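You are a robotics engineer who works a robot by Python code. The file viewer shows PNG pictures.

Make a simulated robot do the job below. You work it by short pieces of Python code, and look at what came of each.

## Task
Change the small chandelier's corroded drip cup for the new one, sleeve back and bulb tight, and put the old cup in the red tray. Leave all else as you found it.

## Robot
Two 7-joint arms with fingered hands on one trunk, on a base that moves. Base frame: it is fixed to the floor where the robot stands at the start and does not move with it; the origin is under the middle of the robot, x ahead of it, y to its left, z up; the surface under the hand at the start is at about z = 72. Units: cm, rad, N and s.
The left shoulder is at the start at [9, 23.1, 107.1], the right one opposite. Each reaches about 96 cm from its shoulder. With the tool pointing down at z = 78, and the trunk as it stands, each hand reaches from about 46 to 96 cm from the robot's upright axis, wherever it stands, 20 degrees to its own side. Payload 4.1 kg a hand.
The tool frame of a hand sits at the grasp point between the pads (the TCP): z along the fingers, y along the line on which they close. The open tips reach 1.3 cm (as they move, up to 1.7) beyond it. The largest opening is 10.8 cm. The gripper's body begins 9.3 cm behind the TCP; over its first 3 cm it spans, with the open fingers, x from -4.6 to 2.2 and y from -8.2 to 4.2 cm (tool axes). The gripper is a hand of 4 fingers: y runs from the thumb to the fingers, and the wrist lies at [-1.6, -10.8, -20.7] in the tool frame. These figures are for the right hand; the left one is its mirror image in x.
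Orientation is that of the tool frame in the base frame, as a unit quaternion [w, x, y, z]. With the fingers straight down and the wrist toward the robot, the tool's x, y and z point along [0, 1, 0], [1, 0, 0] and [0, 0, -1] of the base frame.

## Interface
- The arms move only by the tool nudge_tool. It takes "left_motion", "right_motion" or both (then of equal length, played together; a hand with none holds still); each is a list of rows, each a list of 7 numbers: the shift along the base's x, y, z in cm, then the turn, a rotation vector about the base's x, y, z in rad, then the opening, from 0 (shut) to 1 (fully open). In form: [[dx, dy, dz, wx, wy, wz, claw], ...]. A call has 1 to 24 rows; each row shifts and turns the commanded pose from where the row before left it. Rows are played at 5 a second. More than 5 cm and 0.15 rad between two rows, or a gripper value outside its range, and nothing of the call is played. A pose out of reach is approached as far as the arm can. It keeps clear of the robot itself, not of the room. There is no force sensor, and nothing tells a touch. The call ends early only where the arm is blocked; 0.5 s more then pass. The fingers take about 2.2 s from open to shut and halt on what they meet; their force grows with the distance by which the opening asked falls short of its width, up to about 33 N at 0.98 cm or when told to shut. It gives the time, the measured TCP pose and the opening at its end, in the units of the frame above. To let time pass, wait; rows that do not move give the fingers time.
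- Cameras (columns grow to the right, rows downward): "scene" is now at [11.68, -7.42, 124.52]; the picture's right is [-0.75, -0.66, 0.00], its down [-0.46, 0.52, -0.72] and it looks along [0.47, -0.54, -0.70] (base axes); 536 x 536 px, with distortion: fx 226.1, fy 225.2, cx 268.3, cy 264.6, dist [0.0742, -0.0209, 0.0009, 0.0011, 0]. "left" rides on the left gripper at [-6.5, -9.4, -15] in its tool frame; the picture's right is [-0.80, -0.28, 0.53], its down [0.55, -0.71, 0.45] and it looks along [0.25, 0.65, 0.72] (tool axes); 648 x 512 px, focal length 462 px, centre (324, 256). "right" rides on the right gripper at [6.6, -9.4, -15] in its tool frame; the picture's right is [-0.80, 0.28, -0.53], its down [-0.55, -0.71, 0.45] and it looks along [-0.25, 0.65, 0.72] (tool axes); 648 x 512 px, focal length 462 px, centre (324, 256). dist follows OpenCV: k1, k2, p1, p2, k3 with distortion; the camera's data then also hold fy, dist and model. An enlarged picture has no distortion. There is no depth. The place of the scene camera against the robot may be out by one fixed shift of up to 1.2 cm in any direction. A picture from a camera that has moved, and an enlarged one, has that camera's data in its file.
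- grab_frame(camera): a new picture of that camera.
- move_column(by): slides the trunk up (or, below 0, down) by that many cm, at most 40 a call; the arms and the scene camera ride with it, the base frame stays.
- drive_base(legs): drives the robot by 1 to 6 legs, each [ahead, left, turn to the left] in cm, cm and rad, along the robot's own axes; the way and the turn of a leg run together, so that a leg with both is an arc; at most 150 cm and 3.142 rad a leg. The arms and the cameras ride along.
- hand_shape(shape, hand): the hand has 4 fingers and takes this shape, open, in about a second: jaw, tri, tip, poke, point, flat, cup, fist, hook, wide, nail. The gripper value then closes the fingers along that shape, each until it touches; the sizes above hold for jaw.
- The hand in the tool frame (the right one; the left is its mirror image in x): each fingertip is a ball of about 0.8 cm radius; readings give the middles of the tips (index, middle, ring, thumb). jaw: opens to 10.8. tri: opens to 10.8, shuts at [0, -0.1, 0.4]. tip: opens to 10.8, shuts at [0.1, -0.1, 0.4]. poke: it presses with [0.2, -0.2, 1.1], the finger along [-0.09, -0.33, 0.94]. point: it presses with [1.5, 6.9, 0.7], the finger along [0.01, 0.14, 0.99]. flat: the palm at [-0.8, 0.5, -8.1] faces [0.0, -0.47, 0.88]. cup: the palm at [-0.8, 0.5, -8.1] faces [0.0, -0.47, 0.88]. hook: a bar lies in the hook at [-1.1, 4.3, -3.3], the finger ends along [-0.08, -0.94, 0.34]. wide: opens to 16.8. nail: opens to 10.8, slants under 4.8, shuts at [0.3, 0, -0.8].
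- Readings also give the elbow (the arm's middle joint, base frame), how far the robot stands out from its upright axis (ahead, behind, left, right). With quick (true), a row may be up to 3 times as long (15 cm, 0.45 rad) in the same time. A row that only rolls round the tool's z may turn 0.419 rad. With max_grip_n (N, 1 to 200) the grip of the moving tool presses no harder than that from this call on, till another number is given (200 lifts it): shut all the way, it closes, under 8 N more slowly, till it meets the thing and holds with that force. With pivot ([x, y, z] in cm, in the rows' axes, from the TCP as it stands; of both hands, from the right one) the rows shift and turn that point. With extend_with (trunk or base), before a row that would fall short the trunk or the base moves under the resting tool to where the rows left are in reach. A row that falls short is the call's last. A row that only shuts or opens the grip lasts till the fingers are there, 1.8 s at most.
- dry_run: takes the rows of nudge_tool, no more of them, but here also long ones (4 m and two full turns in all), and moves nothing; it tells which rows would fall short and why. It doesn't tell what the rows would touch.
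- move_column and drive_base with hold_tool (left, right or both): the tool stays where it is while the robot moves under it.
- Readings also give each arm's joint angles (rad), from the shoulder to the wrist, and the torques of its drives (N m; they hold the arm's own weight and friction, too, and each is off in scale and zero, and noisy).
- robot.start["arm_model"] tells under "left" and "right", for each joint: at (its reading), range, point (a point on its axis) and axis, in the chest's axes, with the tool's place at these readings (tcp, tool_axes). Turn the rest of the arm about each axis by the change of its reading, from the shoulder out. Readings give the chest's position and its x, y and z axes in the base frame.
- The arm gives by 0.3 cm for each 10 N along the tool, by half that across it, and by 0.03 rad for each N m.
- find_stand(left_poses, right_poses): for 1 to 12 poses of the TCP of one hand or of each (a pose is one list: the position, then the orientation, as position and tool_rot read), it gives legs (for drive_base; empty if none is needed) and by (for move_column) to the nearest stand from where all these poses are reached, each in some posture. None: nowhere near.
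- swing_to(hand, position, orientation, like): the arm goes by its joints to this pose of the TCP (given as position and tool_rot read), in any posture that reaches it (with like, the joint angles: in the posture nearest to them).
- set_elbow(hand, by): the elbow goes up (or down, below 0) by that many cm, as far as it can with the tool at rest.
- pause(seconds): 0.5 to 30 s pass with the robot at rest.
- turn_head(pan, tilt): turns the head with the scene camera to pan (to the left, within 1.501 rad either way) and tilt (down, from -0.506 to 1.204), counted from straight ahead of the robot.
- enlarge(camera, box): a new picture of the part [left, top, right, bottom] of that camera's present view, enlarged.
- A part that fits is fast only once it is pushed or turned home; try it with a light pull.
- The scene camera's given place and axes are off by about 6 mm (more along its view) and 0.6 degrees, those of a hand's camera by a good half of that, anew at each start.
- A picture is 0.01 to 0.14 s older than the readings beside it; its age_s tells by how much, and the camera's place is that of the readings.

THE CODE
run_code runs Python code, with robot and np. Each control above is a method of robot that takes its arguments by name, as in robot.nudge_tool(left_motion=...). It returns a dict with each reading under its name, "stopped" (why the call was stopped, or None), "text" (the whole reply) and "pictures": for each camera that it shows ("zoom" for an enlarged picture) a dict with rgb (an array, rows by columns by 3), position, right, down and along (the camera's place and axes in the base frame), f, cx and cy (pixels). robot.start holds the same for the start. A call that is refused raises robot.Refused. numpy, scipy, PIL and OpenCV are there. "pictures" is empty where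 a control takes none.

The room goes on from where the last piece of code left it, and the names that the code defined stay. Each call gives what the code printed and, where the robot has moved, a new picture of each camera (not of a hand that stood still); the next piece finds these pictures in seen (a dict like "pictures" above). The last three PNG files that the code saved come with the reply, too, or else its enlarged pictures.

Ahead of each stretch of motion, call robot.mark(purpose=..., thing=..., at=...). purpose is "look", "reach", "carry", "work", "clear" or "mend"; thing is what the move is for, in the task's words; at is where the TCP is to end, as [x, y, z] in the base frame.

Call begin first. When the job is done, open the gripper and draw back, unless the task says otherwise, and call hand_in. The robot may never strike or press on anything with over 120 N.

Request:
begin()

```text
The code runs in /workdir/runs/start0.
clock: 0.0
left_position: [67.3, -4.68, 106.93]
left_tool_rot: [-0.001, 0.707, 0.707, 0.001]
left_gripper_width: 10.77
left_shape: jaw
left_fingertips: [[-0.87, 6.06, 0.4], [0.99, 6.12, 0.42], [2.81, 6.27, 0.02], [0.71, -6.16, 0.19]]
left_joint angles: [1.92, 0.614, -1.257, 1.265, -1.777, 1.485, -2.072]
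left_joint torques: [25.45, 8.42, 9.42, -1.93, 0.03, -0.37, 0.03]
left_elbow: [43.74, 27.55, 122.95]
right_position: [37.53, -56.12, 105.9]
right_tool_rot: [-0.001, 0.708, 0.707, 0.0]
right_gripper_width: 10.77
right_shape: jaw
right_fingertips: [[0.88, 6.1, 0.44], [-0.94, 6.23, 0.4], [-2.76, 6.24, 0.03], [-0.73, -6.06, 0.28]]
right_joint angles: [-0.356, 1.429, 1.161, 2.178, 1.672, -1.719, 0.424]
right_joint torques: [3.58, 21.14, 6.59, -1.75, -1.05, 0.96, 0.01]
right_elbow: [2.49, -62.15, 102.58]
trunk travel left (down, up): [-55.0, 39.0]
robot x, y, heading: [-0.08, 0.4, 0.003]
stands out: [75.5, 28.9, 34.3, 69.1]
chest position: [0.31, -0.32, 104.24]
chest axes: [[1.0, 0.0, -0.0031], [0.0, 1.0, 0.0022], [0.0031, -0.0022, 1.0]]
head pan, tilt: [-0.85, 0.764]
at 0 s; pictures: scene, right, left
```

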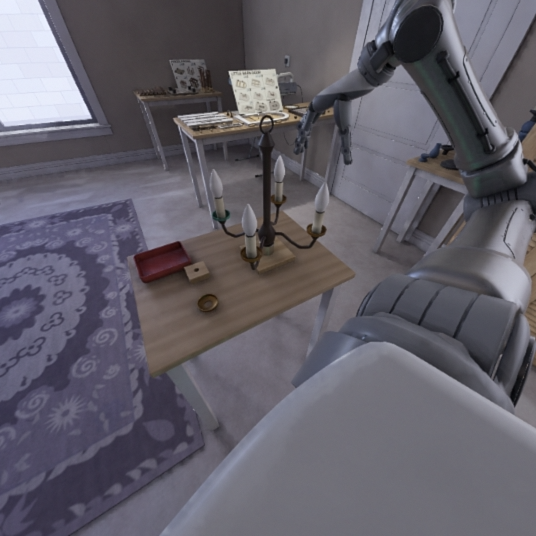

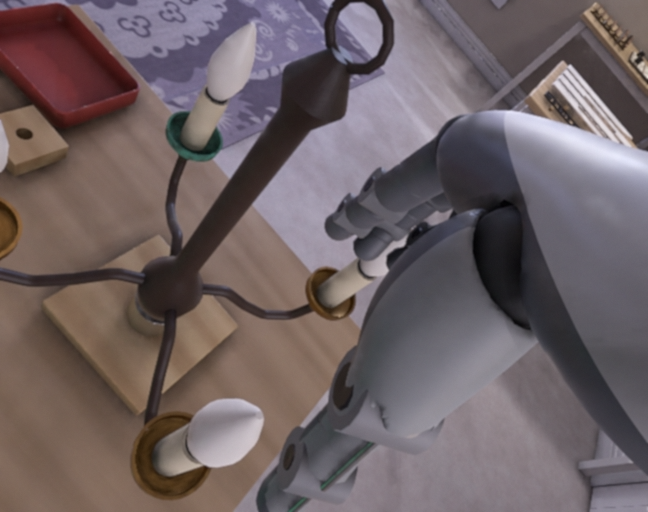

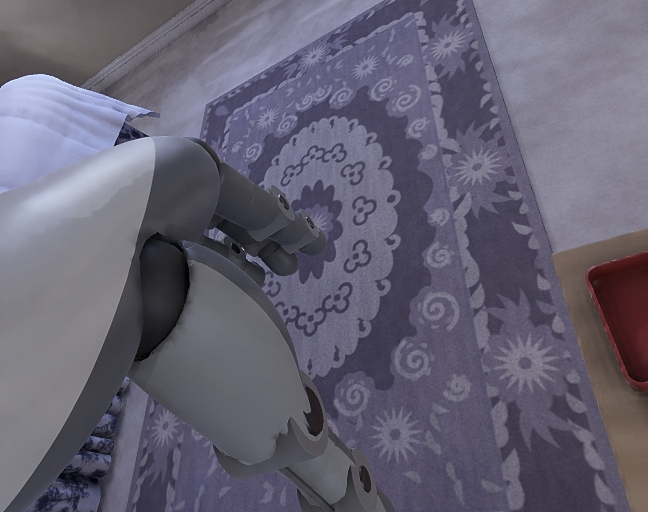

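```python
import json
print(robot.start.keys())
for k,p in robot.start['pictures'].items():
    print(k,{a:(b if a!='rgb' else b.shape) for a,b in p.items()})
print(robot.start['arm_model'])
r=robot.enlarge(camera='scene',box=[120,100,360,340])
r2=robot.enlarge(camera='scene',box=[180,160,270,250])
r3=robot.enlarge(camera='scene',box=[130,230,230,330])
for q in (r,r2,r3): print({a:(b if a!='rgb' else b.shape) for a,b in q['pictures']['zoom'].items()})
```

```text
dict_keys(['stopped', 'text', 'clock', 'left_position', 'left_tool_rot', 'left_gripper_width', 'left_shape', 'left_fingertips', 'left_joint angles', 'left_joint torques', 'left_elbow', 'right_position', 'right_tool_rot', 'right_gripper_width', 'right_shape', 'right_fingertips', 'right_joint angles', 'right_joint torques', 'right_elbow', 'trunk travel left (down, up)', 'robot x, y, heading', 'stands out', 'chest position', 'chest axes', 'head pan, tilt', 'pictures', 'arm_model'])
scene {'position': array([ 11.68,  -7.42, 124.52]), 'right': array([-0.7507, -0.6606,  0.0009]), 'down': array([-0.4599,  0.5216, -0.7186]), 'along': array([ 0.4743, -0.5399, -0.6954]), 'f': 226.1, 'cx': 268.3, 'cy': 264.6, 'fy': 225.2, 'dist': array([ 0.0742, -0.0209,  0.0009,  0.0011,  0.    ]), 'model': 'radial', 'age_s': 0.041, 'rgb': (536, 536, 3)}
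right {'position': array([ 28.22, -49.49, 120.79]), 'right': array([ 0.2837, -0.7987,  0.5306]), 'down': array([-0.7062, -0.5484, -0.4479]), 'along': array([ 0.6488, -0.2476, -0.7196]), 'f': 462.3, 'cx': 324.0, 'cy': 256.0, 'age_s': 0.034, 'rgb': (512, 648, 3)}
left {'position': array([ 57.75, -11.47, 121.98]), 'right': array([-0.2842, -0.7971, -0.5328]), 'down': array([-0.7053,  0.5502, -0.4469]), 'along': array([ 0.6495,  0.2488, -0.7185]), 'f': 462.3, 'cx': 324.0, 'cy': 256.0, 'age_s': 0.019, 'rgb': (512, 648, 3)}
{'left': {'at': [1.91934, 0.61488, -1.25716, 1.26484, -1.77657, 1.48493, -2.07188], 'range': [[-1.15192, 2.96706], [-0.40143, 2.56563], [-2.56563, 2.56563], [0.03491, 2.51327], [-2.86234, 2.86234], [-2.00713, 2.00713], [-3.00197, 3.00197]], 'point': [[6.67, 16.8, 0.01], [8.71, 23.3, 2.79], [18.96, 25.61, 7.44], [43.42, 27.9, 18.61], [50.5, 20.21, 22.1], [55.65, -2.54, 23.7], [58.99, -2.55, 19.33]], 'axis': [[0.0009, -0.956, -0.2934], [-0.3444, -0.2758, 0.8974], [-0.8924, -0.2008, -0.4042], [0.4176, -0.0277, -0.9082], [-0.4319, 0.8733, -0.2252], [0.6973, 0.4818, 0.5308], [-0.607, 0.0029, 0.7947]], 'slides': [False, False, False, False, False, False, False], 'tcp': [66.61, -4.23, 3.08], 'tool_axes': [[0.0004, 1.0, -0.0033], [1.0, -0.0004, 0.0065], [0.0065, -0.0033, -1.0]]}, 'right': {'at': [-0.35587, 1.42977, 1.16047, 2.17782, 1.67133, -1.7195, 0.42429], 'range': [[-1.15192, 2.96706], [-0.40143, 2.56563], [-2.56563, 2.56563], [0.03491, 2.51327], [-2.86234, 2.86234], [-2.00713, 2.00713], [-3.00197, 3.00197]], 'point': [[6.67, -16.34, 0.09], [5.92, -23.65, 0.23], [4.21, -34.94, -1.07], [2.32, -61.85, -1.81], [9.75, -60.4, 6.2], [25.96, -57.14, 22.73], [29.3, -57.16, 18.35]], 'axis': [[-0.0009, -0.9547, 0.2976], [-0.9384, 0.1037, 0.3296], [-0.1483, -0.9824, -0.1133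], [-0.736, 0.0331, 0.6762], [0.6272, 0.4095, 0.6626], [0.3274, -0.9105, 0.2527], [0.606, -0.0028, -0.7954]], 'slides': [False, False, False, False, False, False, False], 'tcp': [36.89, -55.59, 2.08], 'tool_axes': [[0.0001, 1.0, -0.0035], [1.0, -0.0001, 0.0053], [0.0053, -0.0035, -1.0]]}}
{'position': array([ 11.68,  -7.42, 124.52]), 'right': array([-0.7507, -0.6606,  0.0009]), 'down': array([-0.4599,  0.5216, -0.7186]), 'along': array([ 0.4743, -0.5399, -0.6954]), 'f': 515.0, 'cx': 329.6, 'cy': 365.1, 'age_s': 0.041, 'rgb': (536, 536, 3)}
{'position': array([ 11.68,  -7.42, 124.52]), 'right': array([-0.7507, -0.6606,  0.0009]), 'down': array([-0.4599,  0.5216, -0.7186]), 'along': array([ 0.4743, -0.5399, -0.6954]), 'f': 1359.1, 'cx': 525.6, 'cy': 623.1, 'age_s': 0.041, 'rgb': (536, 536, 3)}
{'position': array([ 11.68,  -7.42, 124.52]), 'right': array([-0.7507, -0.6606,  0.0009]), 'down': array([-0.4599,  0.5216, -0.7186]), 'along': array([ 0.4743, -0.5399, -0.6954]), 'f': 1214.5, 'cx': 733.3, 'cy': 186.1, 'age_s': 0.041, 'rgb': (536, 536, 3)}
at 0 s; pictures: 002_zoom.png, 003_zoom.png, 004_zoom.png
```

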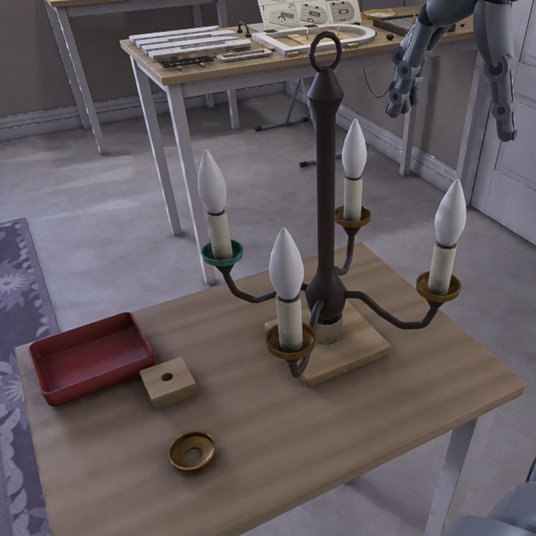

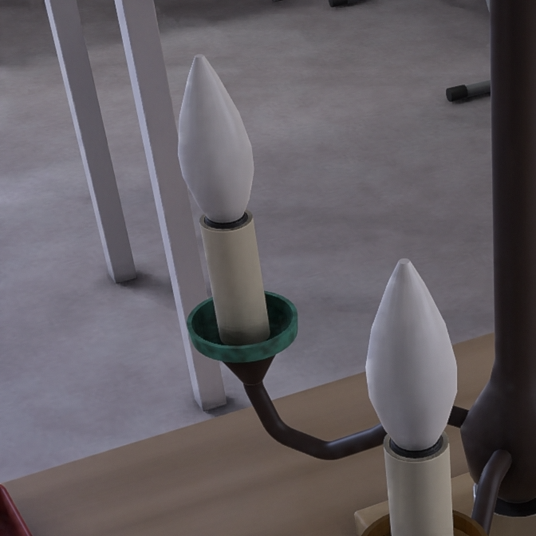

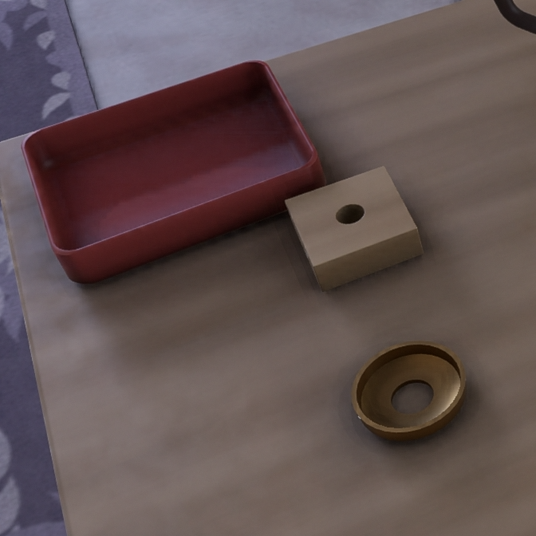

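```python
from PIL import Image
import cv2
Z={}
Z['s_all']=r['pictures']['zoom'];Z['s_green']=r2['pictures']['zoom'];Z['s_tray']=r3['pictures']['zoom']
Z['r_green']=robot.enlarge(camera='right',box=[130,10,310,190])['pictures']['zoom']
Z['r_tray']=robot.enlarge(camera='right',box=[0,0,200,200])['pictures']['zoom']
Z['r_base']=robot.enlarge(camera='right',box=[30,200,280,450])['pictures']['zoom']
for k in Z: print(k,Z[k]['rgb'].shape,Z[k]['f'],Z[k]['cx'],Z[k]['cy'])
```

```text
s_all (536, 536, 3) 515.0 329.6 365.1
s_green (536, 536, 3) 1359.1 525.6 623.1
s_tray (536, 536, 3) 1214.5 733.3 186.1
r_green (512, 648, 3) 1315.0 619.8 699.7
r_tray (512, 648, 3) 1183.5 829.4 655.4
r_base (512, 648, 3) 946.8 663.6 114.7
at 0 s; pictures: 005_zoom.png, 006_zoom.png, 007_zoom.png
```

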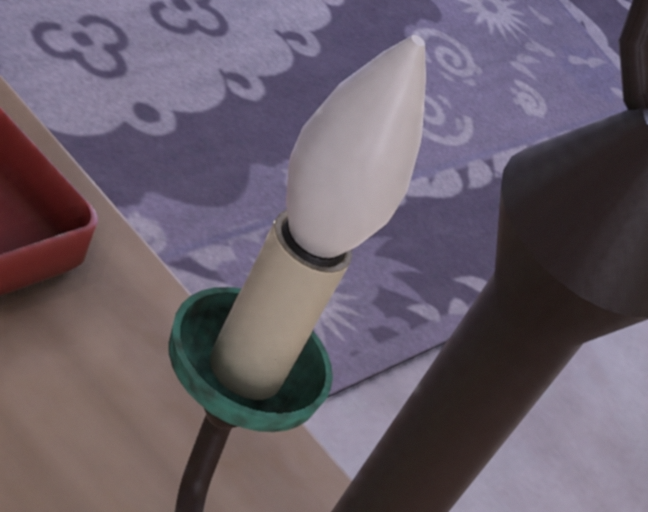

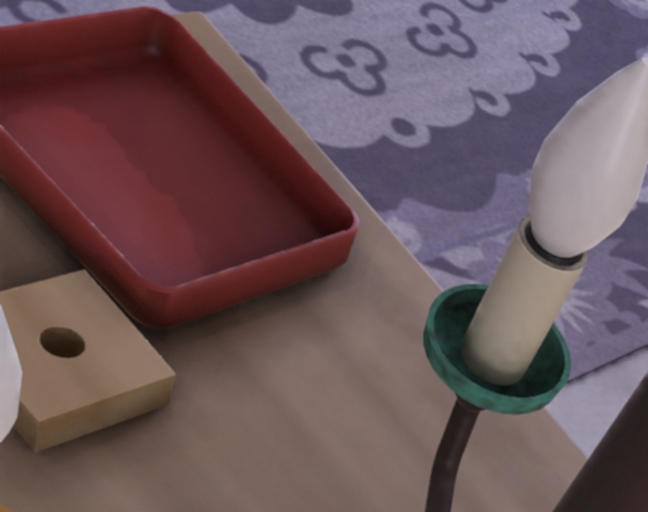

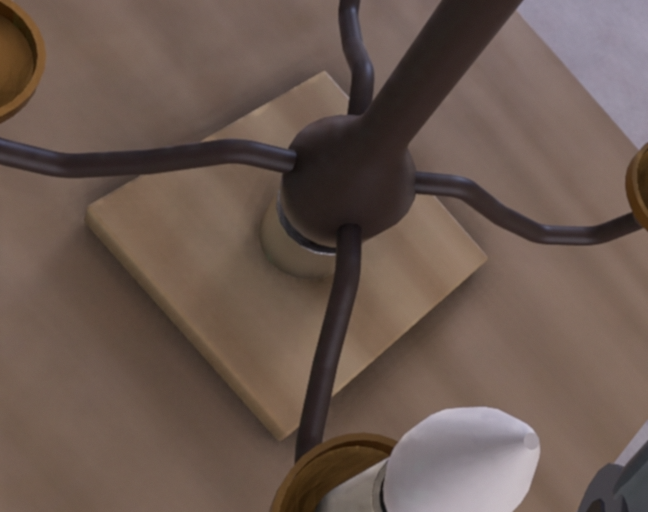

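```python
np.set_printoptions(precision=2,suppress=True,linewidth=150)
def ray(p,u,v):
    if 'dist' in p and p.get('dist') is not None:
        K=np.array([[p['f'],0,p['cx']],[0,p['fy'],p['cy']],[0,0,1]])
        x,y=cv2.undistortPoints(np.array([[[u,v]]],float),K,np.array(p['dist']))[0,0]
    else:
        x=(u-p['cx'])/p['f'];y=(v-p['cy'])/p['f']
    d=np.array(p['along'])+x*np.array(p['right'])+y*np.array(p['down'])
    return np.array(p['position'],float),d/np.linalg.norm(d)
def tri(*obs):
    A=np.zeros((3,3));b=np.zeros(3);R=[ray(*o) for o in obs]
    for o,d in R:
        M=np.eye(3)-np.outer(d,d);A+=M;b+=M@o
    X=np.linalg.solve(A,b)
    return X,[float(np.round(np.linalg.norm(np.cross(X-o,d)),2)) for o,d in R]
def onz(p,u,v,z):
    o,d=ray(p,u,v);return o+d*(z-o[2])/d[2]
def proj(p,X):
    X=np.atleast_2d(np.array(X,float))-p['position']
    c=np.stack([X@p['right'],X@p['down'],X@p['along']],1)
    if 'dist' in p and p.get('dist') is not None:
        K=np.array([[p['f'],0,p['cx']],[0,p['fy'],p['cy']],[0,0,1]])
        return cv2.projectPoints(c,np.zeros(3),np.zeros(3),K,np.array(p['dist']))[0][:,0]
    return np.stack([p['cx']+p['f']*c[:,0]/c[:,2],p['cy']+p['f']*c[:,1]/c[:,2]],1)
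S0=robot.start['pictures']
print('tip',tri((Z['s_green'],198,57),(Z['r_green'],417,40)))
print('sleeve top',tri((Z['s_green'],226.5,220),(Z['r_green'],312,241)))
print('cup rim',tri((Z['s_green'],243,319),(Z['r_green'],253,351)))
print('hole',tri((Z['s_tray'],350,214),(Z['r_tray'],62,342)))
print('block corner',tri((Z['s_tray'],385,167),(Z['r_tray'],175,374)))
print('block corner',tri((Z['s_tray'],417,228),(Z['r_tray'],36,421)))
print('block corner bottom',tri((Z['s_tray'],423,253),(Z['r_tray'],37,450)))
print('block corner',tri((Z['s_tray'],286,200),(Z['r_tray'],85,270)))
print('tray',tri((Z['s_tray'],263,62),(Z['r_tray'],357,219)))
print('tray',tri((Z['s_tray'],25,138),(Z['r_tray'],158,8)))
print('tip2',tri((Z['s_all'],459,180),(Z['r_base'],700,440)))
print('tip near',tri((Z['s_all'],284,229),(Z['r_base'],530,440)))
print('tip right',tri((Z['s_all'],459,180),(Z['r_base'],530,440)))
print('ring',tri((Z['s_all'],325,50),(S0['right'],359,35)))
print('base',tri((Z['s_all'],307,379),(Z['r_base'],88,209)))
print('base',tri((Z['s_all'],390,347),(Z['r_base'],281,440)))
```

```text
tip (array([ 63.25, -43.97, 100.07]), [0.29, 0.29])
sleeve top (array([ 63.07, -43.97,  92.24]), [0.28, 0.28])
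cup rim (array([ 62.97, -43.92,  86.79]), [0.27, 0.27])
hole (array([ 59.74, -29.44,  75.41]), [0.19, 0.19])
block corner (array([ 61.48, -33.16,  75.38]), [0.17, 0.17])
block corner (array([ 55.89, -31.21,  75.53]), [0.2, 0.2])
block corner bottom (array([ 56.04, -31.23,  73.38]), [0.16, 0.16])
block corner (array([ 63.49, -27.7 ,  75.37]), [0.17, 0.17])
tray (array([ 74.56, -33.57,  76.26]), [0.06, 0.06])
tray (array([ 79.  , -20.16,  75.99]), [0.19, 0.19])
tip2 (array([ 39.37, -62.09,  97.79]), [0.09, 0.09])
tip near (array([ 45.38, -51.96,  93.58]), [9.52, 9.52])
tip right (array([ 36.19, -56.33, 100.59]), [0.17, 0.17])
ring (array([ 49.89, -50.42, 111.26]), [0.43, 0.43])
base (array([ 45.51, -41.7 ,  75.22]), [0.26, 0.26])
base (array([ 40.77, -54.08,  75.41]), [0.4, 0.4])
at 0 s; pictures: none, as the robot has not moved
```

```python
sc=S0['scene']
for n,uv in dict(nl=(150,374),nr=(355,275),fl=(127,258),fr=(283,213)).items(): print(n,onz(sc,*uv,73.0))
print('new cup',onz(Z['s_tray'],409,386,74.3),onz(Z['s_tray'],412,397,73.2))
for uv in [(25,138),(263,62),(320,165),(60,252)]: print('tray',onz(Z['s_tray'],*uv,76.1))
for uv in [(284,229),(459,180),(356,120),(206,151)]: print('tips',onz(Z['s_all'],*uv,100.2))
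# floor things
for uv in [(213,430),(310,355),(378,252)]: print('floor',onz(sc,*uv,0))
im=Image.fromarray(sc['rgb']).resize((1072,1072),Image.LANCZOS);im.save('a.png')
print(robot.start['text'])
```

```text
nl [43.52 -5.35 73.  ]
nr [ 23.63 -61.68  73.  ]
fl [ 83.89 -18.97  73.  ]
fr [ 63.15 -75.47  73.  ]
new cup [ 48.64 -24.55  74.3 ] [ 48.78 -24.59  73.2 ]
tray [ 79.17 -20.14  76.1 ]
tray [ 74.86 -33.67  76.1 ]
tray [ 63.96 -30.39  76.1 ]
tray [ 68.71 -17.    76.1 ]
tips [ 43.54 -37.21 100.2 ]
tips [ 36.78 -57.15 100.2 ]
tips [ 56.74 -64.   100.2 ]
tips [ 63.5  -44.08 100.2 ]
floor [45.38 -8.85  0.  ]
floor [ 31.52 -65.08   0.  ]
floor [  38.61 -175.35    0.  ]
clock: 0.0
left_position: [67.3, -4.68, 106.93]
left_tool_rot: [-0.001, 0.707, 0.707, 0.001]
left_gripper_width: 10.77
left_shape: jaw
left_fingertips: [[-0.87, 6.06, 0.4], [0.99, 6.12, 0.42], [2.81, 6.27, 0.02], [0.71, -6.16, 0.19]]
left_joint angles: [1.92, 0.614, -1.257, 1.265, -1.777, 1.485, -2.072]
left_joint torques: [25.45, 8.42, 9.42, -1.93, 0.03, -0.37, 0.03]
left_elbow: [43.74, 27.55, 122.95]
right_position: [37.53, -56.12, 105.9]
right_tool_rot: [-0.001, 0.708, 0.707, 0.0]
right_gripper_width: 10.77
right_shape: jaw
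right_fingertips: [[0.88, 6.1, 0.44], [-0.94, 6.23, 0.4], [-2.76, 6.24, 0.03], [-0.73, -6.06, 0.28]]
right_joint angles: [-0.356, 1.429, 1.161, 2.178, 1.672, -1.719, 0.424]
right_joint torques: [3.58, 21.14, 6.59, -1.75, -1.05, 0.96, 0.01]
right_elbow: [2.49, -62.15, 102.58]
trunk travel left (down, up): [-55.0, 39.0]
robot x, y, heading: [-0.08, 0.4, 0.003]
stands out: [75.5, 28.9, 34.3, 69.1]
chest position: [0.31, -0.32, 104.24]
chest axes: [[1.0, 0.0, -0.0031], [0.0, 1.0, 0.0022], [0.0031, -0.0022, 1.0]]
head pan, tilt: [-0.85, 0.764]
at 0 s; pictures: a.png
```

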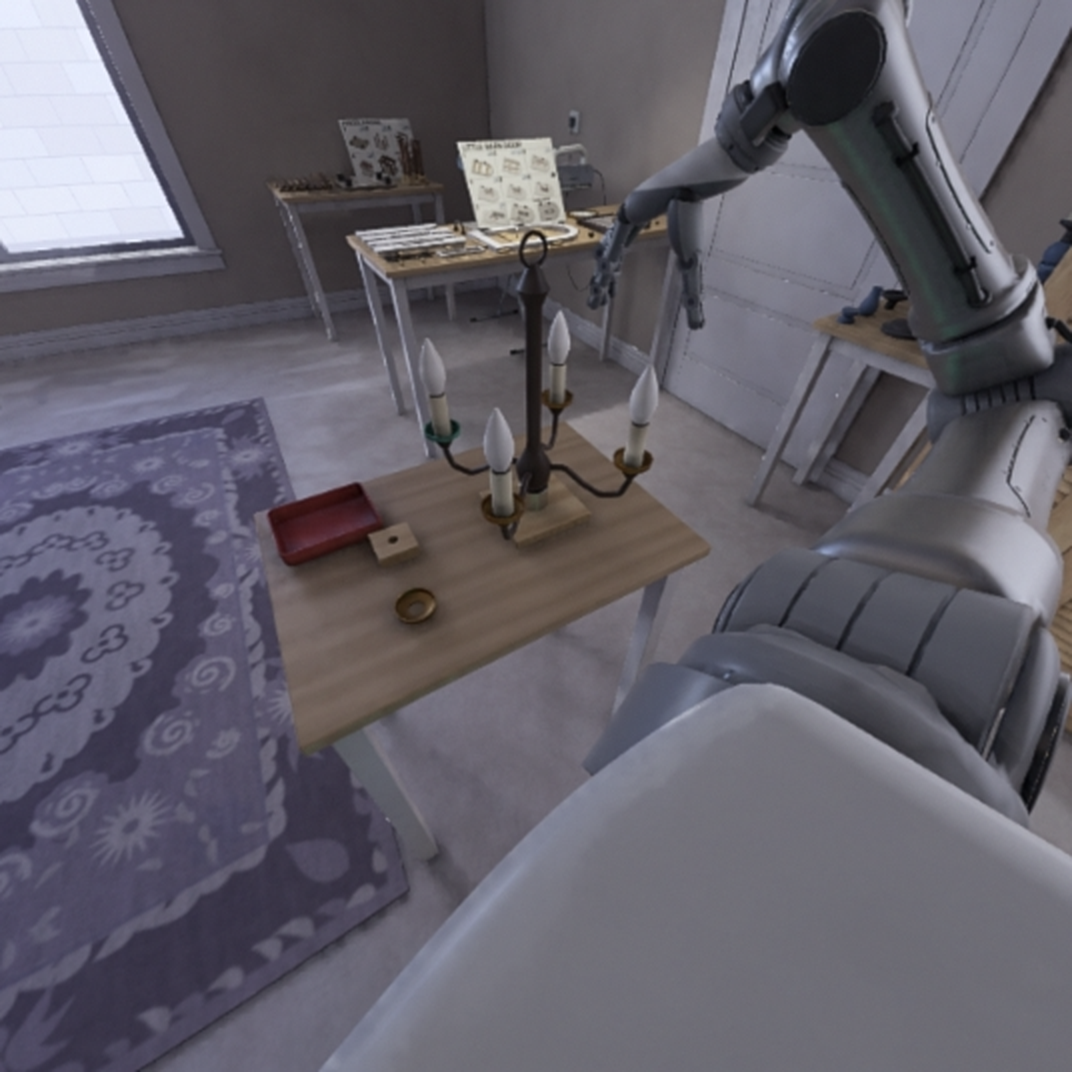

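```python
from scipy.spatial.transform import Rotation as Rot
from scipy.optimize import least_squares
AM=robot.start['arm_model']
def fk(side,q):
    m=AM[side];R=np.eye(3);t=np.zeros(3);pts=[];axs=[]
    for i in range(7):
        a=np.array(m['axis'][i]);a=a/np.linalg.norm(a);p=np.array(m['point'][i])
        pts.append(R@p+t);axs.append(R@a)
        Ri=Rot.from_rotvec(a*(q[i]-m['at'][i])).as_matrix()
        t=R@(p-Ri@p)+t;R=R@Ri
    T=np.array(m['tool_axes']).T
    return R@np.array(m['tcp'])+t,R@T,np.array(pts),np.array(axs)
def Rz(a): return Rot.from_rotvec([0,0,a]).as_matrix()
R0=np.array([[0,1,0],[1,0,0],[0,0,-1.]]).T
def Rdown(psi): return Rz(np.radians(psi))@R0   # psi: azimuth of tool y
def quat(R):
    x,y,z,w=Rot.from_matrix(R).as_quat();return [float(w),float(x),float(y),float(z)]
def q2R(q): return Rot.from_quat([q[1],q[2],q[3],q[0]]).as_matrix()
def ik(side,P,R,q0,it=60):
    lim=np.array(AM[side]['range']);q=np.array(q0,float);mid=lim.mean(1);half=(lim[:,1]-lim[:,0])/2
    for k in range(it):
        p,Rc,pts,axs=fk(side,q)
        e=np.r_[(P-p)/30,Rot.from_matrix(R@Rc.T).as_rotvec()]
        J=np.vstack([np.cross(axs,p-pts).T/30,axs.T])
        Ji=J.T@np.linalg.inv(J@J.T+1e-3*np.eye(6))
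        g=-((q-mid)/half)**5*0.15
        dq=Ji@e+(np.eye(7)-Ji@J)@g
        n=np.abs(dq).max()
        if n>0.3:dq*=0.3/n
        q=np.clip(q+dq,lim[:,0]+.03,lim[:,1]-.03)
        if np.linalg.norm(e)<2e-3 and k>6:break
    return q,np.linalg.norm(e)
def tochest(st,P,R):
    x,y,h,dz=st;H=Rz(np.radians(h))
    return H.T@(np.array(P)-[x,y,104.24+dz]),H.T@R
B=np.array([63.2,-44,95.5])
qL=np.array(AM['left']['at'])
for st in [(0,0,-60,0),(0,0,-75,0),(0,0,-75,15),(8,6,-60,10),(8,6,-75,10),(20,18,-75,10),(38,29,-90,10),(38,29,-90,0),(62,24,-100,10)]:
    q=qL.copy();out=[]
    for psi in range(st[2],-50,5): q,e=ik('left',*tochest(st,B,Rdown(psi)),q)
    for psi in range(-50,-260,-20):
        q,e=ik('left',*tochest(st,B,Rdown(psi)),q)
        if e>0.01:break
        last=(psi,q.copy())
        if psi==-50:first=q.copy()
    print(st,'first',first,'last',last)
```

```text
(0, 0, -60, 0) first [ 1.59  1.3  -1.38  1.52 -1.77  1.16 -2.33] last (-70, array([ 1.51,  1.33, -1.33,  1.46, -1.55,  1.01, -2.81]))
(0, 0, -75, 0) first [ 1.39  1.71 -1.25  1.71 -1.76  1.17 -2.31] last (-70, array([ 1.31,  1.75, -1.24,  1.64, -1.51,  0.98, -2.8 ]))
(0, 0, -75, 15) first [ 1.2   1.63 -1.38  1.75 -1.98  0.91 -2.08] last (-70, array([ 1.14,  1.68, -1.4 ,  1.68, -1.69,  0.66, -2.65]))
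(8, 6, -60, 10) first [ 1.56  1.07 -1.48  1.55 -1.95  1.1  -2.01] last (-70, array([ 1.51,  1.13, -1.48,  1.52, -1.76,  0.89, -2.48]))
(8, 6, -75, 10) first [ 1.41  1.47 -1.41  1.77 -1.98  1.13 -1.95] last (-70, array([ 1.36,  1.53, -1.41,  1.73, -1.8 ,  0.88, -2.41]))
(20, 18, -75, 10) first [ 1.61  1.06 -1.56  1.53 -1.96  1.21 -1.78] last (-90, array([ 1.49,  1.18, -1.5 ,  1.48, -1.63,  0.81, -2.7 ]))
(38, 29, -90, 10) first [ 1.68  0.94 -1.65  1.39 -1.92  1.32 -1.57] last (-110, array([ 1.47,  1.14, -1.48,  1.38, -1.52,  0.79, -2.9 ]))
(38, 29, -90, 0) first [ 1.83  0.98 -1.65  1.34 -1.8   1.4  -1.7 ] last (-110, array([ 1.58,  1.16, -1.4 ,  1.34, -1.45,  0.97, -2.96]))
(62, 24, -100, 10) first [ 1.84  0.71 -1.78  1.47 -1.77  1.48 -1.14] last (-130, array([ 1.62,  1.04, -1.61,  1.6 , -1.61,  0.74, -2.68]))
at 0 s; pictures: none, as the robot has not moved
```

```python
qLf=qL+np.array([0,0,0,0,np.pi,-2*qL[5],np.pi])
p,R,_,_=fk('left',qLf);print(p,R)
for st in [(0,0,-45,0),(0,0,-60,0),(0,0,-75,0),(0,0,-75,15),(8,6,-60,0),(8,6,-60,10),(8,6,-75,10),(20,18,-75,10),(38,29,-90,10)]:
    q=qLf.copy();out=[]
    for psi in range(st[2],-50,5): q,e=ik('left',*tochest(st,B,Rdown(psi)),q)
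    for psi in range(-50,-300,-10):
        q,e=ik('left',*tochest(st,B,Rdown(psi)),q)
        if e>0.01:break
        last=(psi,q.copy())
        if psi==-50:first=q.copy()
    print(st,'first',first,'last',last)
qR=np.array(AM['right']['at'])
for st in [(0,0,0,0),(0,0,0,15),(20,28,-30,10),(38,30,-60,10),(50,28,-70,10),(62,24,-90,10),(62,24,-90,0),(80,18,-110,10)]:
    q=qR.copy();res=[]
    for psi in range(st[2],-300,-10):
        q,e=ik('right',*tochest(st,B,Rdown(psi)),q)
        if e>0.01:break
        el=Rz(np.radians(st[2]))@fk('right',q)[2][3]+[st[0],st[1],104.2+st[3]]
        res.append((psi,q.copy(),el))
    print(st,res[0] if res else None,res[-1] if res else None)
```

```text
[75.7   2.04  9.99] [[ 0.    1.    0.01]
 [ 1.   -0.   -0.  ]
 [-0.    0.01 -1.  ]]
(0, 0, -45, 0) first [ 1.58  0.9  -1.33  1.67  1.17 -1.22  1.11] last (-150, array([ 1.59,  0.53, -0.89,  0.64,  1.95, -1.73, -1.28]))
(0, 0, -60, 0) first [ 1.45  1.31 -1.29  1.92  1.16 -1.25  1.2 ] last (-180, array([ 1.51,  0.87, -1.02,  0.81,  2.14, -1.96, -1.62]))
(0, 0, -75, 0) first [ 1.24  1.73 -1.19  2.1   1.19 -1.2   1.24] last (-200, array([ 1.53,  1.28, -1.34,  1.05,  2.36, -1.98, -1.91]))
(0, 0, -75, 15) first [ 0.92  1.64 -1.23  2.09  0.83 -1.    1.46] last (-270, array([ 1.45,  1.15, -1.62,  1.35,  1.91, -1.92, -2.96]))
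(8, 6, -60, 0) first [ 1.55  1.12 -1.36  1.9   1.13 -1.33  1.37] last (-190, array([ 1.58,  0.69, -1.05,  0.73,  2.13, -1.98, -1.67]))
(8, 6, -60, 10) first [ 1.37  1.07 -1.38  1.91  0.93 -1.26  1.45] last (-200, array([ 1.47,  0.61, -1.1 ,  0.7 ,  2.05, -1.95, -1.92]))
(8, 6, -75, 10) first [ 1.15  1.47 -1.26  2.12  0.91 -1.26  1.52] last (-280, array([ 1.61,  1.01, -1.68,  1.36,  1.98, -1.96, -2.97]))
(20, 18, -75, 10) first [ 1.38  1.07 -1.39  1.89  0.93 -1.41  1.65] last (-210, array([ 1.45,  0.65, -1.07,  0.7 ,  2.04, -1.94, -1.88]))
(38, 29, -90, 10) first [ 1.46  0.97 -1.46  1.77  1.   -1.53  1.86] last (-210, array([ 1.42,  0.66, -0.97,  0.68,  1.99, -1.84, -1.67]))
(0, 0, 0, 0) (0, array([-0.68,  2.4 ,  0.47,  1.87,  1.69, -0.51,  0.78]), array([ 20.38, -50.23, 127.93])) (-60, array([-0.88,  2.54,  0.73,  1.84,  1.48, -1.2 ,  1.95]), array([ 25.87, -46.71, 127.41]))
(0, 0, 0, 15) (0, array([ 0.52,  1.31, -0.53,  1.97,  0.96, -1.13,  0.76]), array([ 21.01, -58.92, 112.27])) (-130, array([ 1.58,  1.06, -1.81,  1.5 ,  1.71, -1.78,  2.95]), array([ 38.79, -46.13, 128.19]))
(20, 28, -30, 10) None None
(38, 30, -60, 10) None None
(50, 28, -70, 10) None None
(62, 24, -90, 10) None None
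(62, 24, -90, 0) None None
(80, 18, -110, 10) None None
at 0 s; pictures: none, as the robot has not moved
```

```python
def zoomat(cam,X,half,pic=None):
    p=pic if pic is not None else robot.grab_frame(camera=cam)['pictures'][cam]
    u,v=proj(p,X)[0];H,W=p['rgb'].shape[:2]
    hw=half*W/H
    u=np.clip(u,hw,W-hw);v=np.clip(v,half,H-half)
    return robot.enlarge(camera=cam,box=[int(round(u-hw)),int(round(v-half)),int(round(u+hw)),int(round(v+half))])['pictures']['zoom']
def circ(c,r,n=72,ax=(0,0,1)):
    ax=np.array(ax,float);ax/=np.linalg.norm(ax);a=np.cross(ax,[0,1,0.01]);a/=np.linalg.norm(a);b=np.cross(ax,a)
    t=np.linspace(0,2*np.pi,n);return np.array(c)+r*(np.outer(np.cos(t),a)+np.outer(np.sin(t),b))
def overlay(p,curves,name,s=2,gamma=1.0):
    im=p['rgb']
    if gamma!=1: im=(255*(im/255.)**gamma).astype(np.uint8)
    im=cv2.resize(im,None,fx=s,fy=s,interpolation=cv2.INTER_CUBIC).copy()
    for C in curves:
        for u,v in proj(p,C):
            cv2.circle(im,(int(round(u*s)),int(round(v*s))),1,(255,255,0),-1)
    Image.fromarray(im).save(name)
prof=[(100.05,.2),(98.5,.95),(97,1.5),(95.5,1.75),(94.5,1.7),(93.3,1.3),(92.2,1.25),(86.8,2.8),(85.9,2.8)]
def axis_from(p,u,v,z): return onz(p,u,v,z)[:2]
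a=axis_from(Z['s_green'],226.5,220,92.2);print(a)
overlay(Z['s_green'],[circ([*a,z],r,40) for z,r in prof],'a.png')
a=axis_from(Z['r_green'],312,241,92.2);print(a)
overlay(Z['r_green'],[circ([*a,z],r,40) for z,r in prof],'b.png')
# right arm held during the drive
q=qR.copy()
for s in np.linspace(0,1,11):
    st=(5*s,8*s,-65*s,10)
    q,e=ik('right',*tochest(st,[37.5,-56.1,115.9],Rdown(0)),q)
print(q,e,Rz(np.radians(-65))@fk('right',q)[2][3]+[5,8,114.2])
st=(5,8,-65,10)
for nm,P in dict(hover=[64,-28,112],bulb=B,up=B+[0,0,8],cup=[63,-44,86.5],block=[59.7,-29.4,78.5],new=[48.7,-24.6,74.3],tray=[71.5,-25.3,75]).items():
    for psi in (-50,-90,-125,-160,-195):
        q,e=ik('left',*tochest(st,P,Rdown(psi)),[1.4,1.1,-1.38,1.7,1.3,-1.3,1.4+(psi+50)/45],150)
        print(nm,psi,q,round(e,3),Rz(np.radians(-65))@fk('left',q)[2][3]+[5,8,114.2])
```

```text
[ 63.66 -44.21]
[ 62.68 -44.06]
[-1.09  2.54  1.47  1.38  2.29 -0.87 -0.22] 1.0518073833461683 [-25.56 -37.11 135.12]
hover -50 [ 1.55  1.65 -1.25  2.23  1.33 -1.34  1.26] 0.0 [ 66.46  14.37 127.73]
hover -90 [ 1.41  1.7  -1.09  2.08  1.73 -1.06  0.34] 0.0 [ 66.35  16.72 126.88]
hover -125 [ 1.37  1.6  -0.99  1.81  2.17 -1.23 -0.48] 0.0 [ 67.12  13.25 125.8 ]
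hover -160 [ 1.45  1.44 -1.04  1.53  2.38 -1.6  -1.09] 0.0 [ 67.23   6.77 125.44]
hover -195 [ 1.61  1.28 -1.22  1.32  2.46 -1.95 -1.62] 0.0 [ 65.63   0.31 127.16]
bulb -50 [ 1.36  1.19 -1.41  1.87  0.96 -1.19  1.41] 0.0 [ 66.58  -1.73 119.14]
bulb -90 [ 1.24  1.24 -1.22  1.77  1.33 -0.88  0.47] 0.0 [ 67.49   1.09 117.37]
bulb -125 [ 1.23  1.15 -1.07  1.49  1.88 -1.06 -0.53] 0.0 [ 66.67  -1.93 116.16]
bulb -160 [ 1.33  0.96 -1.07  1.07  2.13 -1.49 -1.27] 0.0 [ 63.44  -9.15 116.33]
bulb -195 [ 1.49  0.64 -1.17  0.48  2.08 -1.96 -2.01] 0.001 [ 54.91 -19.35 117.62]
up -50 [ 1.49  1.22 -1.37  1.86  1.11 -1.27  1.33] 0.0 [ 66.12  -1.44 123.1 ]
up -90 [ 1.36  1.27 -1.17  1.75  1.46 -1.    0.41] 0.0 [ 67.15   1.   120.95]
up -125 [ 1.35  1.17 -1.04  1.46  1.94 -1.18 -0.49] 0.0 [ 66.34  -2.26 119.82]
up -160 [ 1.45  0.98 -1.06  1.03  2.17 -1.6  -1.22] 0.0 [ 62.92  -9.55 120.41]
up -195 [ 1.59  0.59 -0.85  0.33  1.79 -1.98 -1.98] 0.198 [ 52.58 -20.75 121.55]
cup -50 [ 1.22  1.12 -1.46  1.82  0.79 -1.1   1.5 ] 0.0 [ 66.47  -2.44 114.16]
cup -90 [ 1.11  1.18 -1.27  1.74  1.17 -0.75  0.52] 0.0 [ 67.32   0.59 112.89]
cup -125 [ 1.11  1.09 -1.1   1.47  1.82 -0.94 -0.58] 0.0 [ 66.37  -2.25 111.77]
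cup -160 [ 1.22  0.9  -1.07  1.04  2.08 -1.4  -1.35] 0.0 [ 62.97  -9.53 111.65]
cup -195 [ 1.34  0.53 -0.82  0.38  1.69 -1.94 -2.09] 0.004 [ 53.14 -20.45 111.49]
block -50 [ 0.93  1.33 -1.51  2.18  0.42 -1.11  1.76] 0.0 [ 68.41   8.16 111.59]
block -90 [ 0.8   1.41 -1.32  2.09  0.69 -0.59  0.88] 0.0 [ 68.47  12.35 111.85]
block -125 [ 0.87  1.38 -1.21  1.94  1.68 -0.61 -0.45] 0.0 [ 68.56  10.16 112.63]
block -160 [ 0.94  1.24 -1.12  1.67  2.08 -1.07 -1.27] 0.0 [ 68.     5.04 110.63]
block -195 [ 1.08  1.09 -1.24  1.47  2.14 -1.45 -1.79] 0.0 [ 66.46  -1.63 110.71]
new -50 [ 0.84  1.18 -1.62  2.36  0.18 -1.39  1.97] 0.0 [ 67.21   5.92 105.66]
new -90 [ 0.63  1.32 -1.37  2.29  0.24 -0.79  1.21] 0.0 [ 67.67  12.99 106.59]
new -125 [ 0.72  1.36 -1.32  2.23  0.97 -0.51  0.15] 0.0 [ 68.15  12.24 109.07]
new -160 [ 0.84  1.27 -1.22  2.05  1.8  -0.8  -0.96] 0.0 [ 68.08   7.68 109.14]
new -195 [ 0.97  1.13 -1.27  1.88  2.   -1.19 -1.53] 0.0 [ 67.01   1.45 108.59]
tray -50 [ 0.79  1.44 -1.46  1.94  0.41 -0.76  1.63] 0.0 [ 68.44  13.54 112.42]
tray -90 [ 0.79  1.48 -1.38  1.85  1.09 -0.33  0.42] 0.0 [ 68.41  14.45 113.55]
tray -125 [ 0.78  1.38 -1.12  1.57  2.09 -0.76 -1.02] 0.0 [ 68.44  11.34 111.21]
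tray -160 [ 0.89  1.21 -1.11  1.27  2.19 -1.26 -1.64] 0.0 [ 67.76   4.96 108.99]
tray -195 [ 1.04  1.06 -1.26  1.06  2.13 -1.6  -2.14] 0.0 [ 66.03  -2.04 108.85]
at 0 s; pictures: a.png, b.png
```

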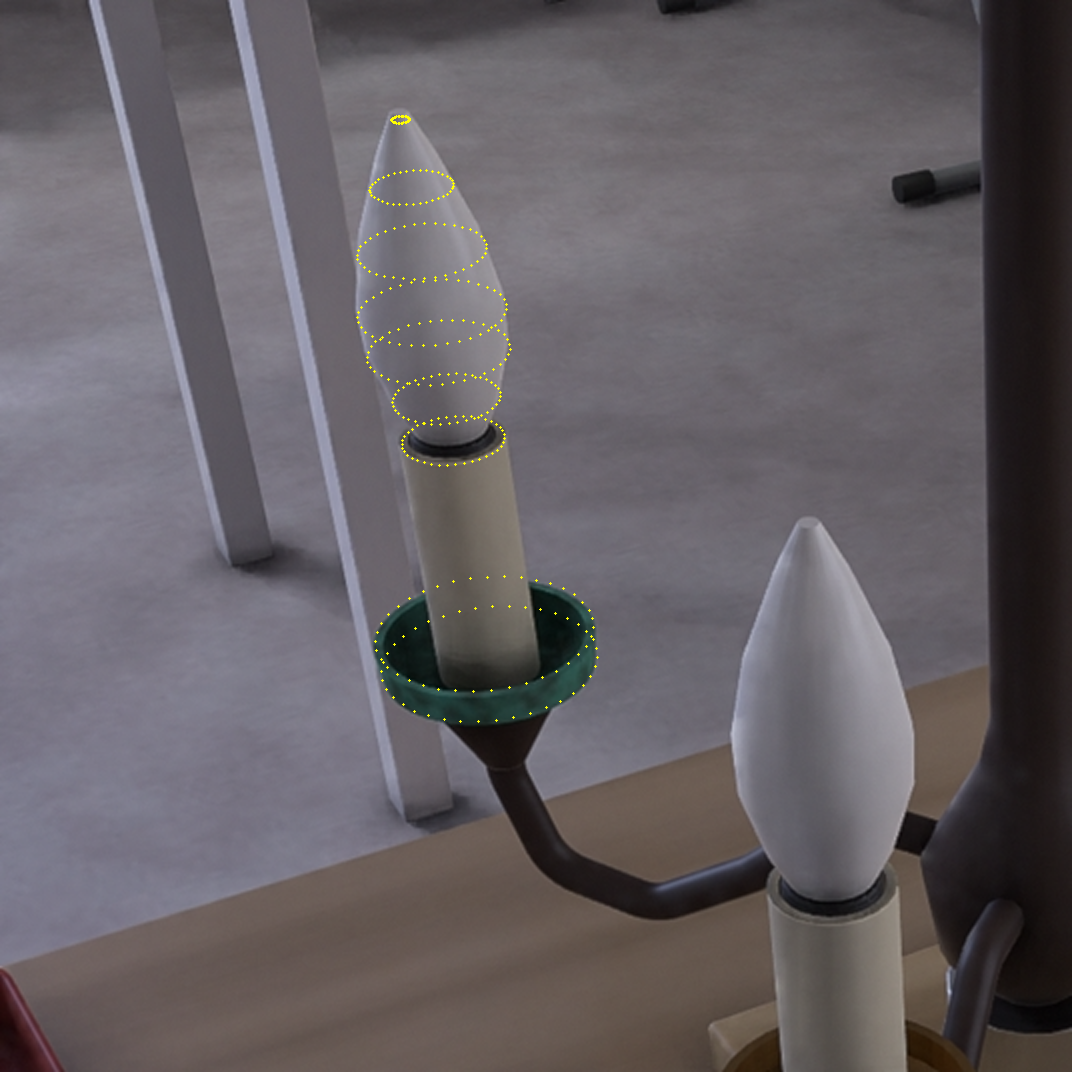

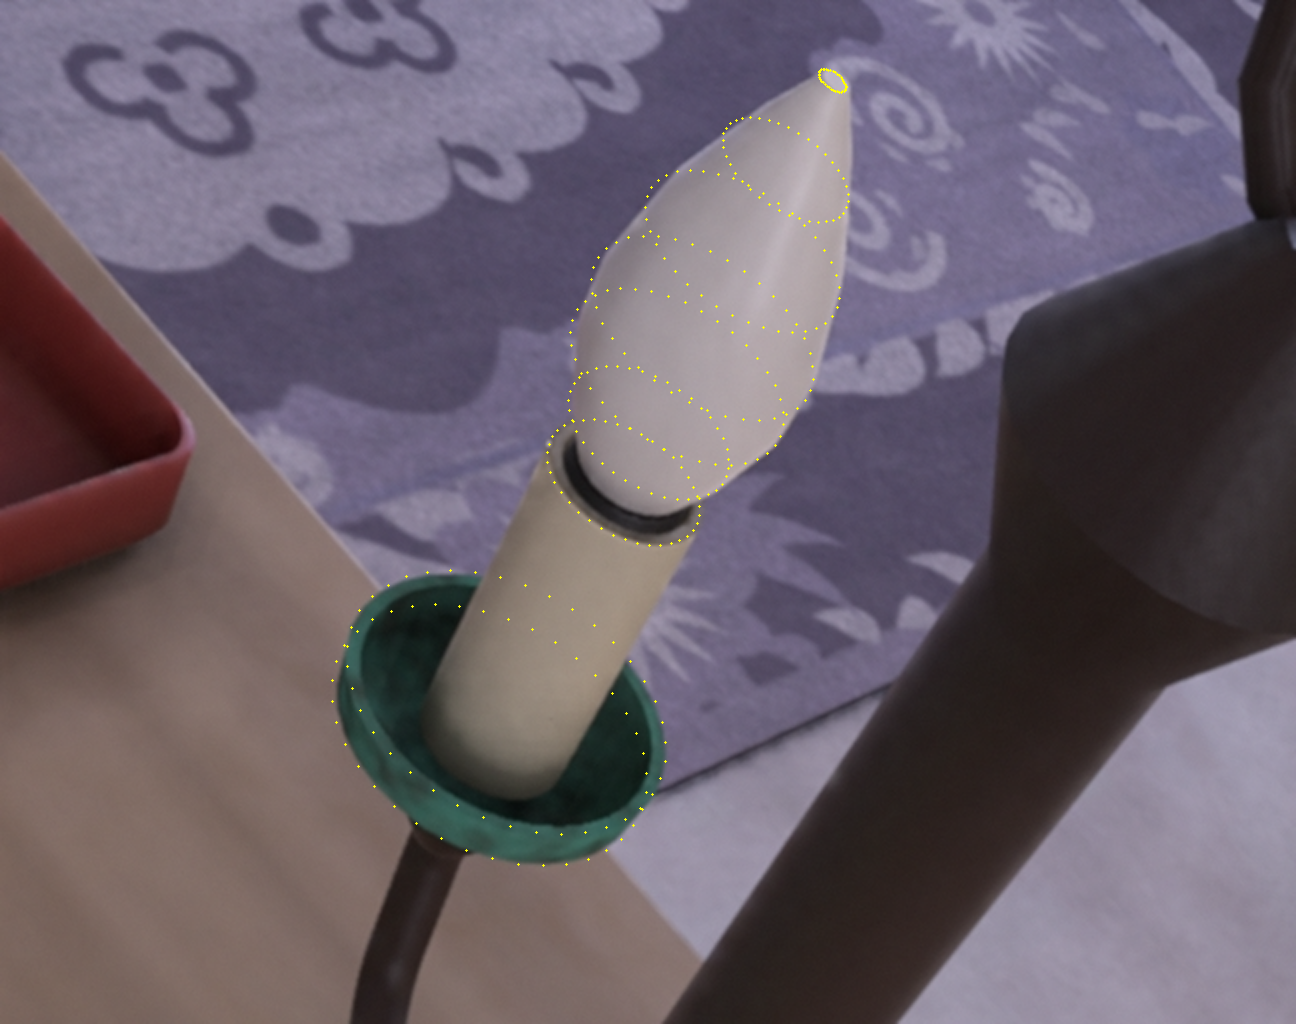

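```python
st=(5,6,-68,10)
Hh=Rz(np.radians(-68))
Pw=np.array([64,-27,113.]);psi=-85
Pc,Rc=tochest(st,Pw,Rdown(psi))
q,e=ik('left',Pc,Rc,[1.4,1.6,-1.1,2.08,1.7,-1.06,0.4],150)
Pnow=Pc+[0,0,114.24];print(q,e,Pnow)
robot.mark(purpose='reach',thing='bulb over the corroded drip cup',at=[float(v) for v in Pnow])
r=robot.move_column(by=10);print(r['text'])
r=robot.swing_to(hand='left',position=[float(v) for v in Pnow],orientation=quat(Rc),like=[float(v) for v in q]);print(r['text'])
```

```text
[ 1.38  1.88 -1.06  2.18  1.75 -1.05  0.42] 3.5413628306360696e-05 [ 52.7   42.34 113.  ]
clock: 1.8
left_position: [67.21, -4.8, 116.88]
left_tool_rot: [-0.001, 0.707, 0.707, 0.0]
left_gripper_width: 10.77
left_shape: jaw
left_fingertips: [[-0.87, 6.06, 0.4], [0.99, 6.12, 0.42], [2.81, 6.27, 0.02], [0.71, -6.16, 0.19]]
left_joint angles: [1.923, 0.614, -1.258, 1.26, -1.772, 1.487, -2.077]
left_joint torques: [25.5, 9.08, 10.07, -2.95, 0.21, -0.33, -0.01]
left_elbow: [43.76, 27.97, 132.65]
right_position: [37.61, -55.96, 115.73]
right_tool_rot: [-0.001, 0.708, 0.707, 0.0]
right_gripper_width: 10.77
right_shape: jaw
right_fingertips: [[0.88, 6.1, 0.44], [-0.94, 6.23, 0.4], [-2.76, 6.24, 0.03], [-0.73, -6.06, 0.28]]
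right_joint angles: [-0.356, 1.435, 1.162, 2.175, 1.676, -1.721, 0.426]
right_joint torques: [4.01, 21.6, 6.56, -1.89, -1.1, 0.91, -0.03]
right_elbow: [2.8, -62.05, 112.28]
trunk travel left (down, up): [-65.0, 29.0]
robot x, y, heading: [-0.08, 0.4, 0.003]
stands out: [75.5, 28.9, 34.2, 69.2]
chest position: [0.34, -0.23, 114.1]
chest axes: [[1.0, 0.0, -0.0034], [0.0, 1.0, 0.0023], [0.0034, -0.0023, 1.0]]
head pan, tilt: [-0.85, 0.764]
clock: 6.9
left_position: [52.6, 42.36, 112.98]
left_tool_rot: [0.002, 0.804, 0.595, -0.001]
left_gripper_width: 10.76
left_shape: jaw
left_fingertips: [[-0.87, 6.06, 0.4], [0.99, 6.12, 0.42], [2.81, 6.27, 0.02], [0.71, -6.16, 0.19]]
left_joint angles: [1.419, 1.901, -1.103, 2.187, 1.765, -1.038, 0.41]
left_joint torques: [11.63, 5.32, 9.73, -3.27, -1.06, 0.85, -0.07]
left_elbow: [11.2, 59.67, 128.41]
right_position: [37.61, -56.09, 115.99]
right_tool_rot: [-0.001, 0.708, 0.707, 0.0]
right_gripper_width: 10.77
right_shape: jaw
right_fingertips: [[0.88, 6.1, 0.44], [-0.94, 6.23, 0.4], [-2.76, 6.24, 0.03], [-0.73, -6.06, 0.28]]
right_joint angles: [-0.356, 1.433, 1.155, 2.169, 1.672, -1.716, 0.421]
right_joint torques: [3.52, 21.1, 6.59, -1.8, -1.04, 0.94, 0.0]
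right_elbow: [2.75, -61.94, 112.33]
trunk travel left (down, up): [-65.0, 29.0]
robot x, y, heading: [-0.08, 0.4, 0.003]
stands out: [61.1, 28.9, 67.8, 68.9]
chest position: [0.25, -0.02, 114.23]
chest axes: [[1.0, 0.0001, -0.0019], [-0.0001, 1.0, 0.0003], [0.0019, -0.0003, 1.0]]
head pan, tilt: [-0.85, 0.764]
at 7 s; pictures: scene, right, left
```

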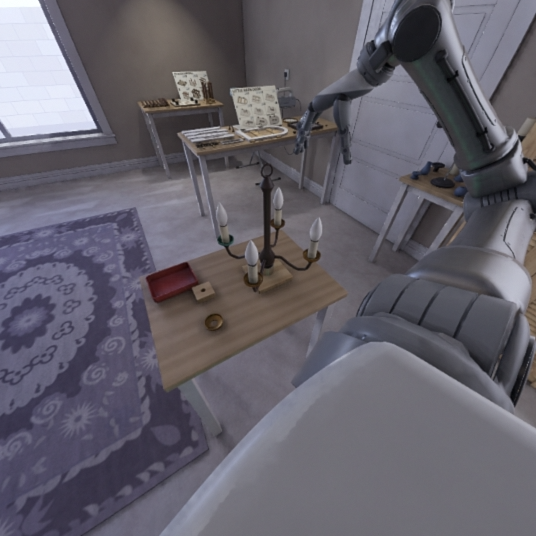

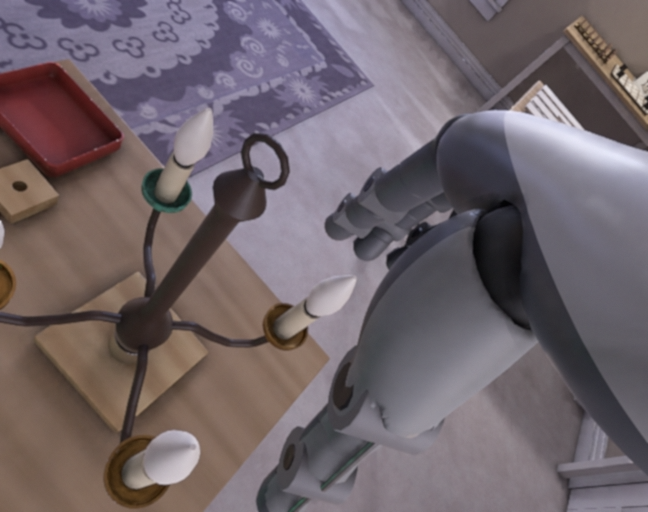

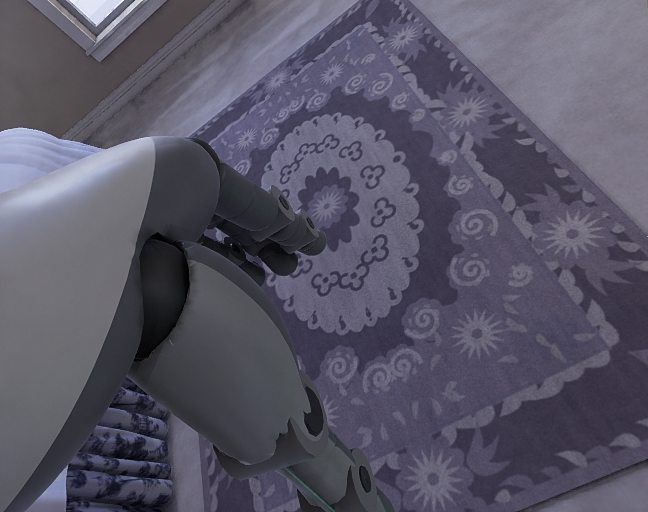

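```python
rows=[];prev=np.array([37.6,-56.1,0])
for s in np.linspace(0,1,9)[1:]:
    P=Rz(np.radians(68*s))@(np.array([37.6,-56.1,0])-np.array([5,6,0])*s)
    rows.append([*(P-prev),0,0,np.radians(68/8),1]);prev=P
d=robot.dry_run(right_motion=[[float(x) for x in r_] for r_ in rows]);print(d['text'])
z=robot.enlarge(camera='scene',box=[400,80,536,400])
```

```text
every row is in reach
right fingertips at the last pose, as now bent (base frame): [[71.1, 13.1, 115.6], [72.9, 12.5, 115.6], [74.5, 11.8, 116.0], [68.0, 1.2, 115.8]]
at 7 s; pictures: scene, 012_zoom.png
```

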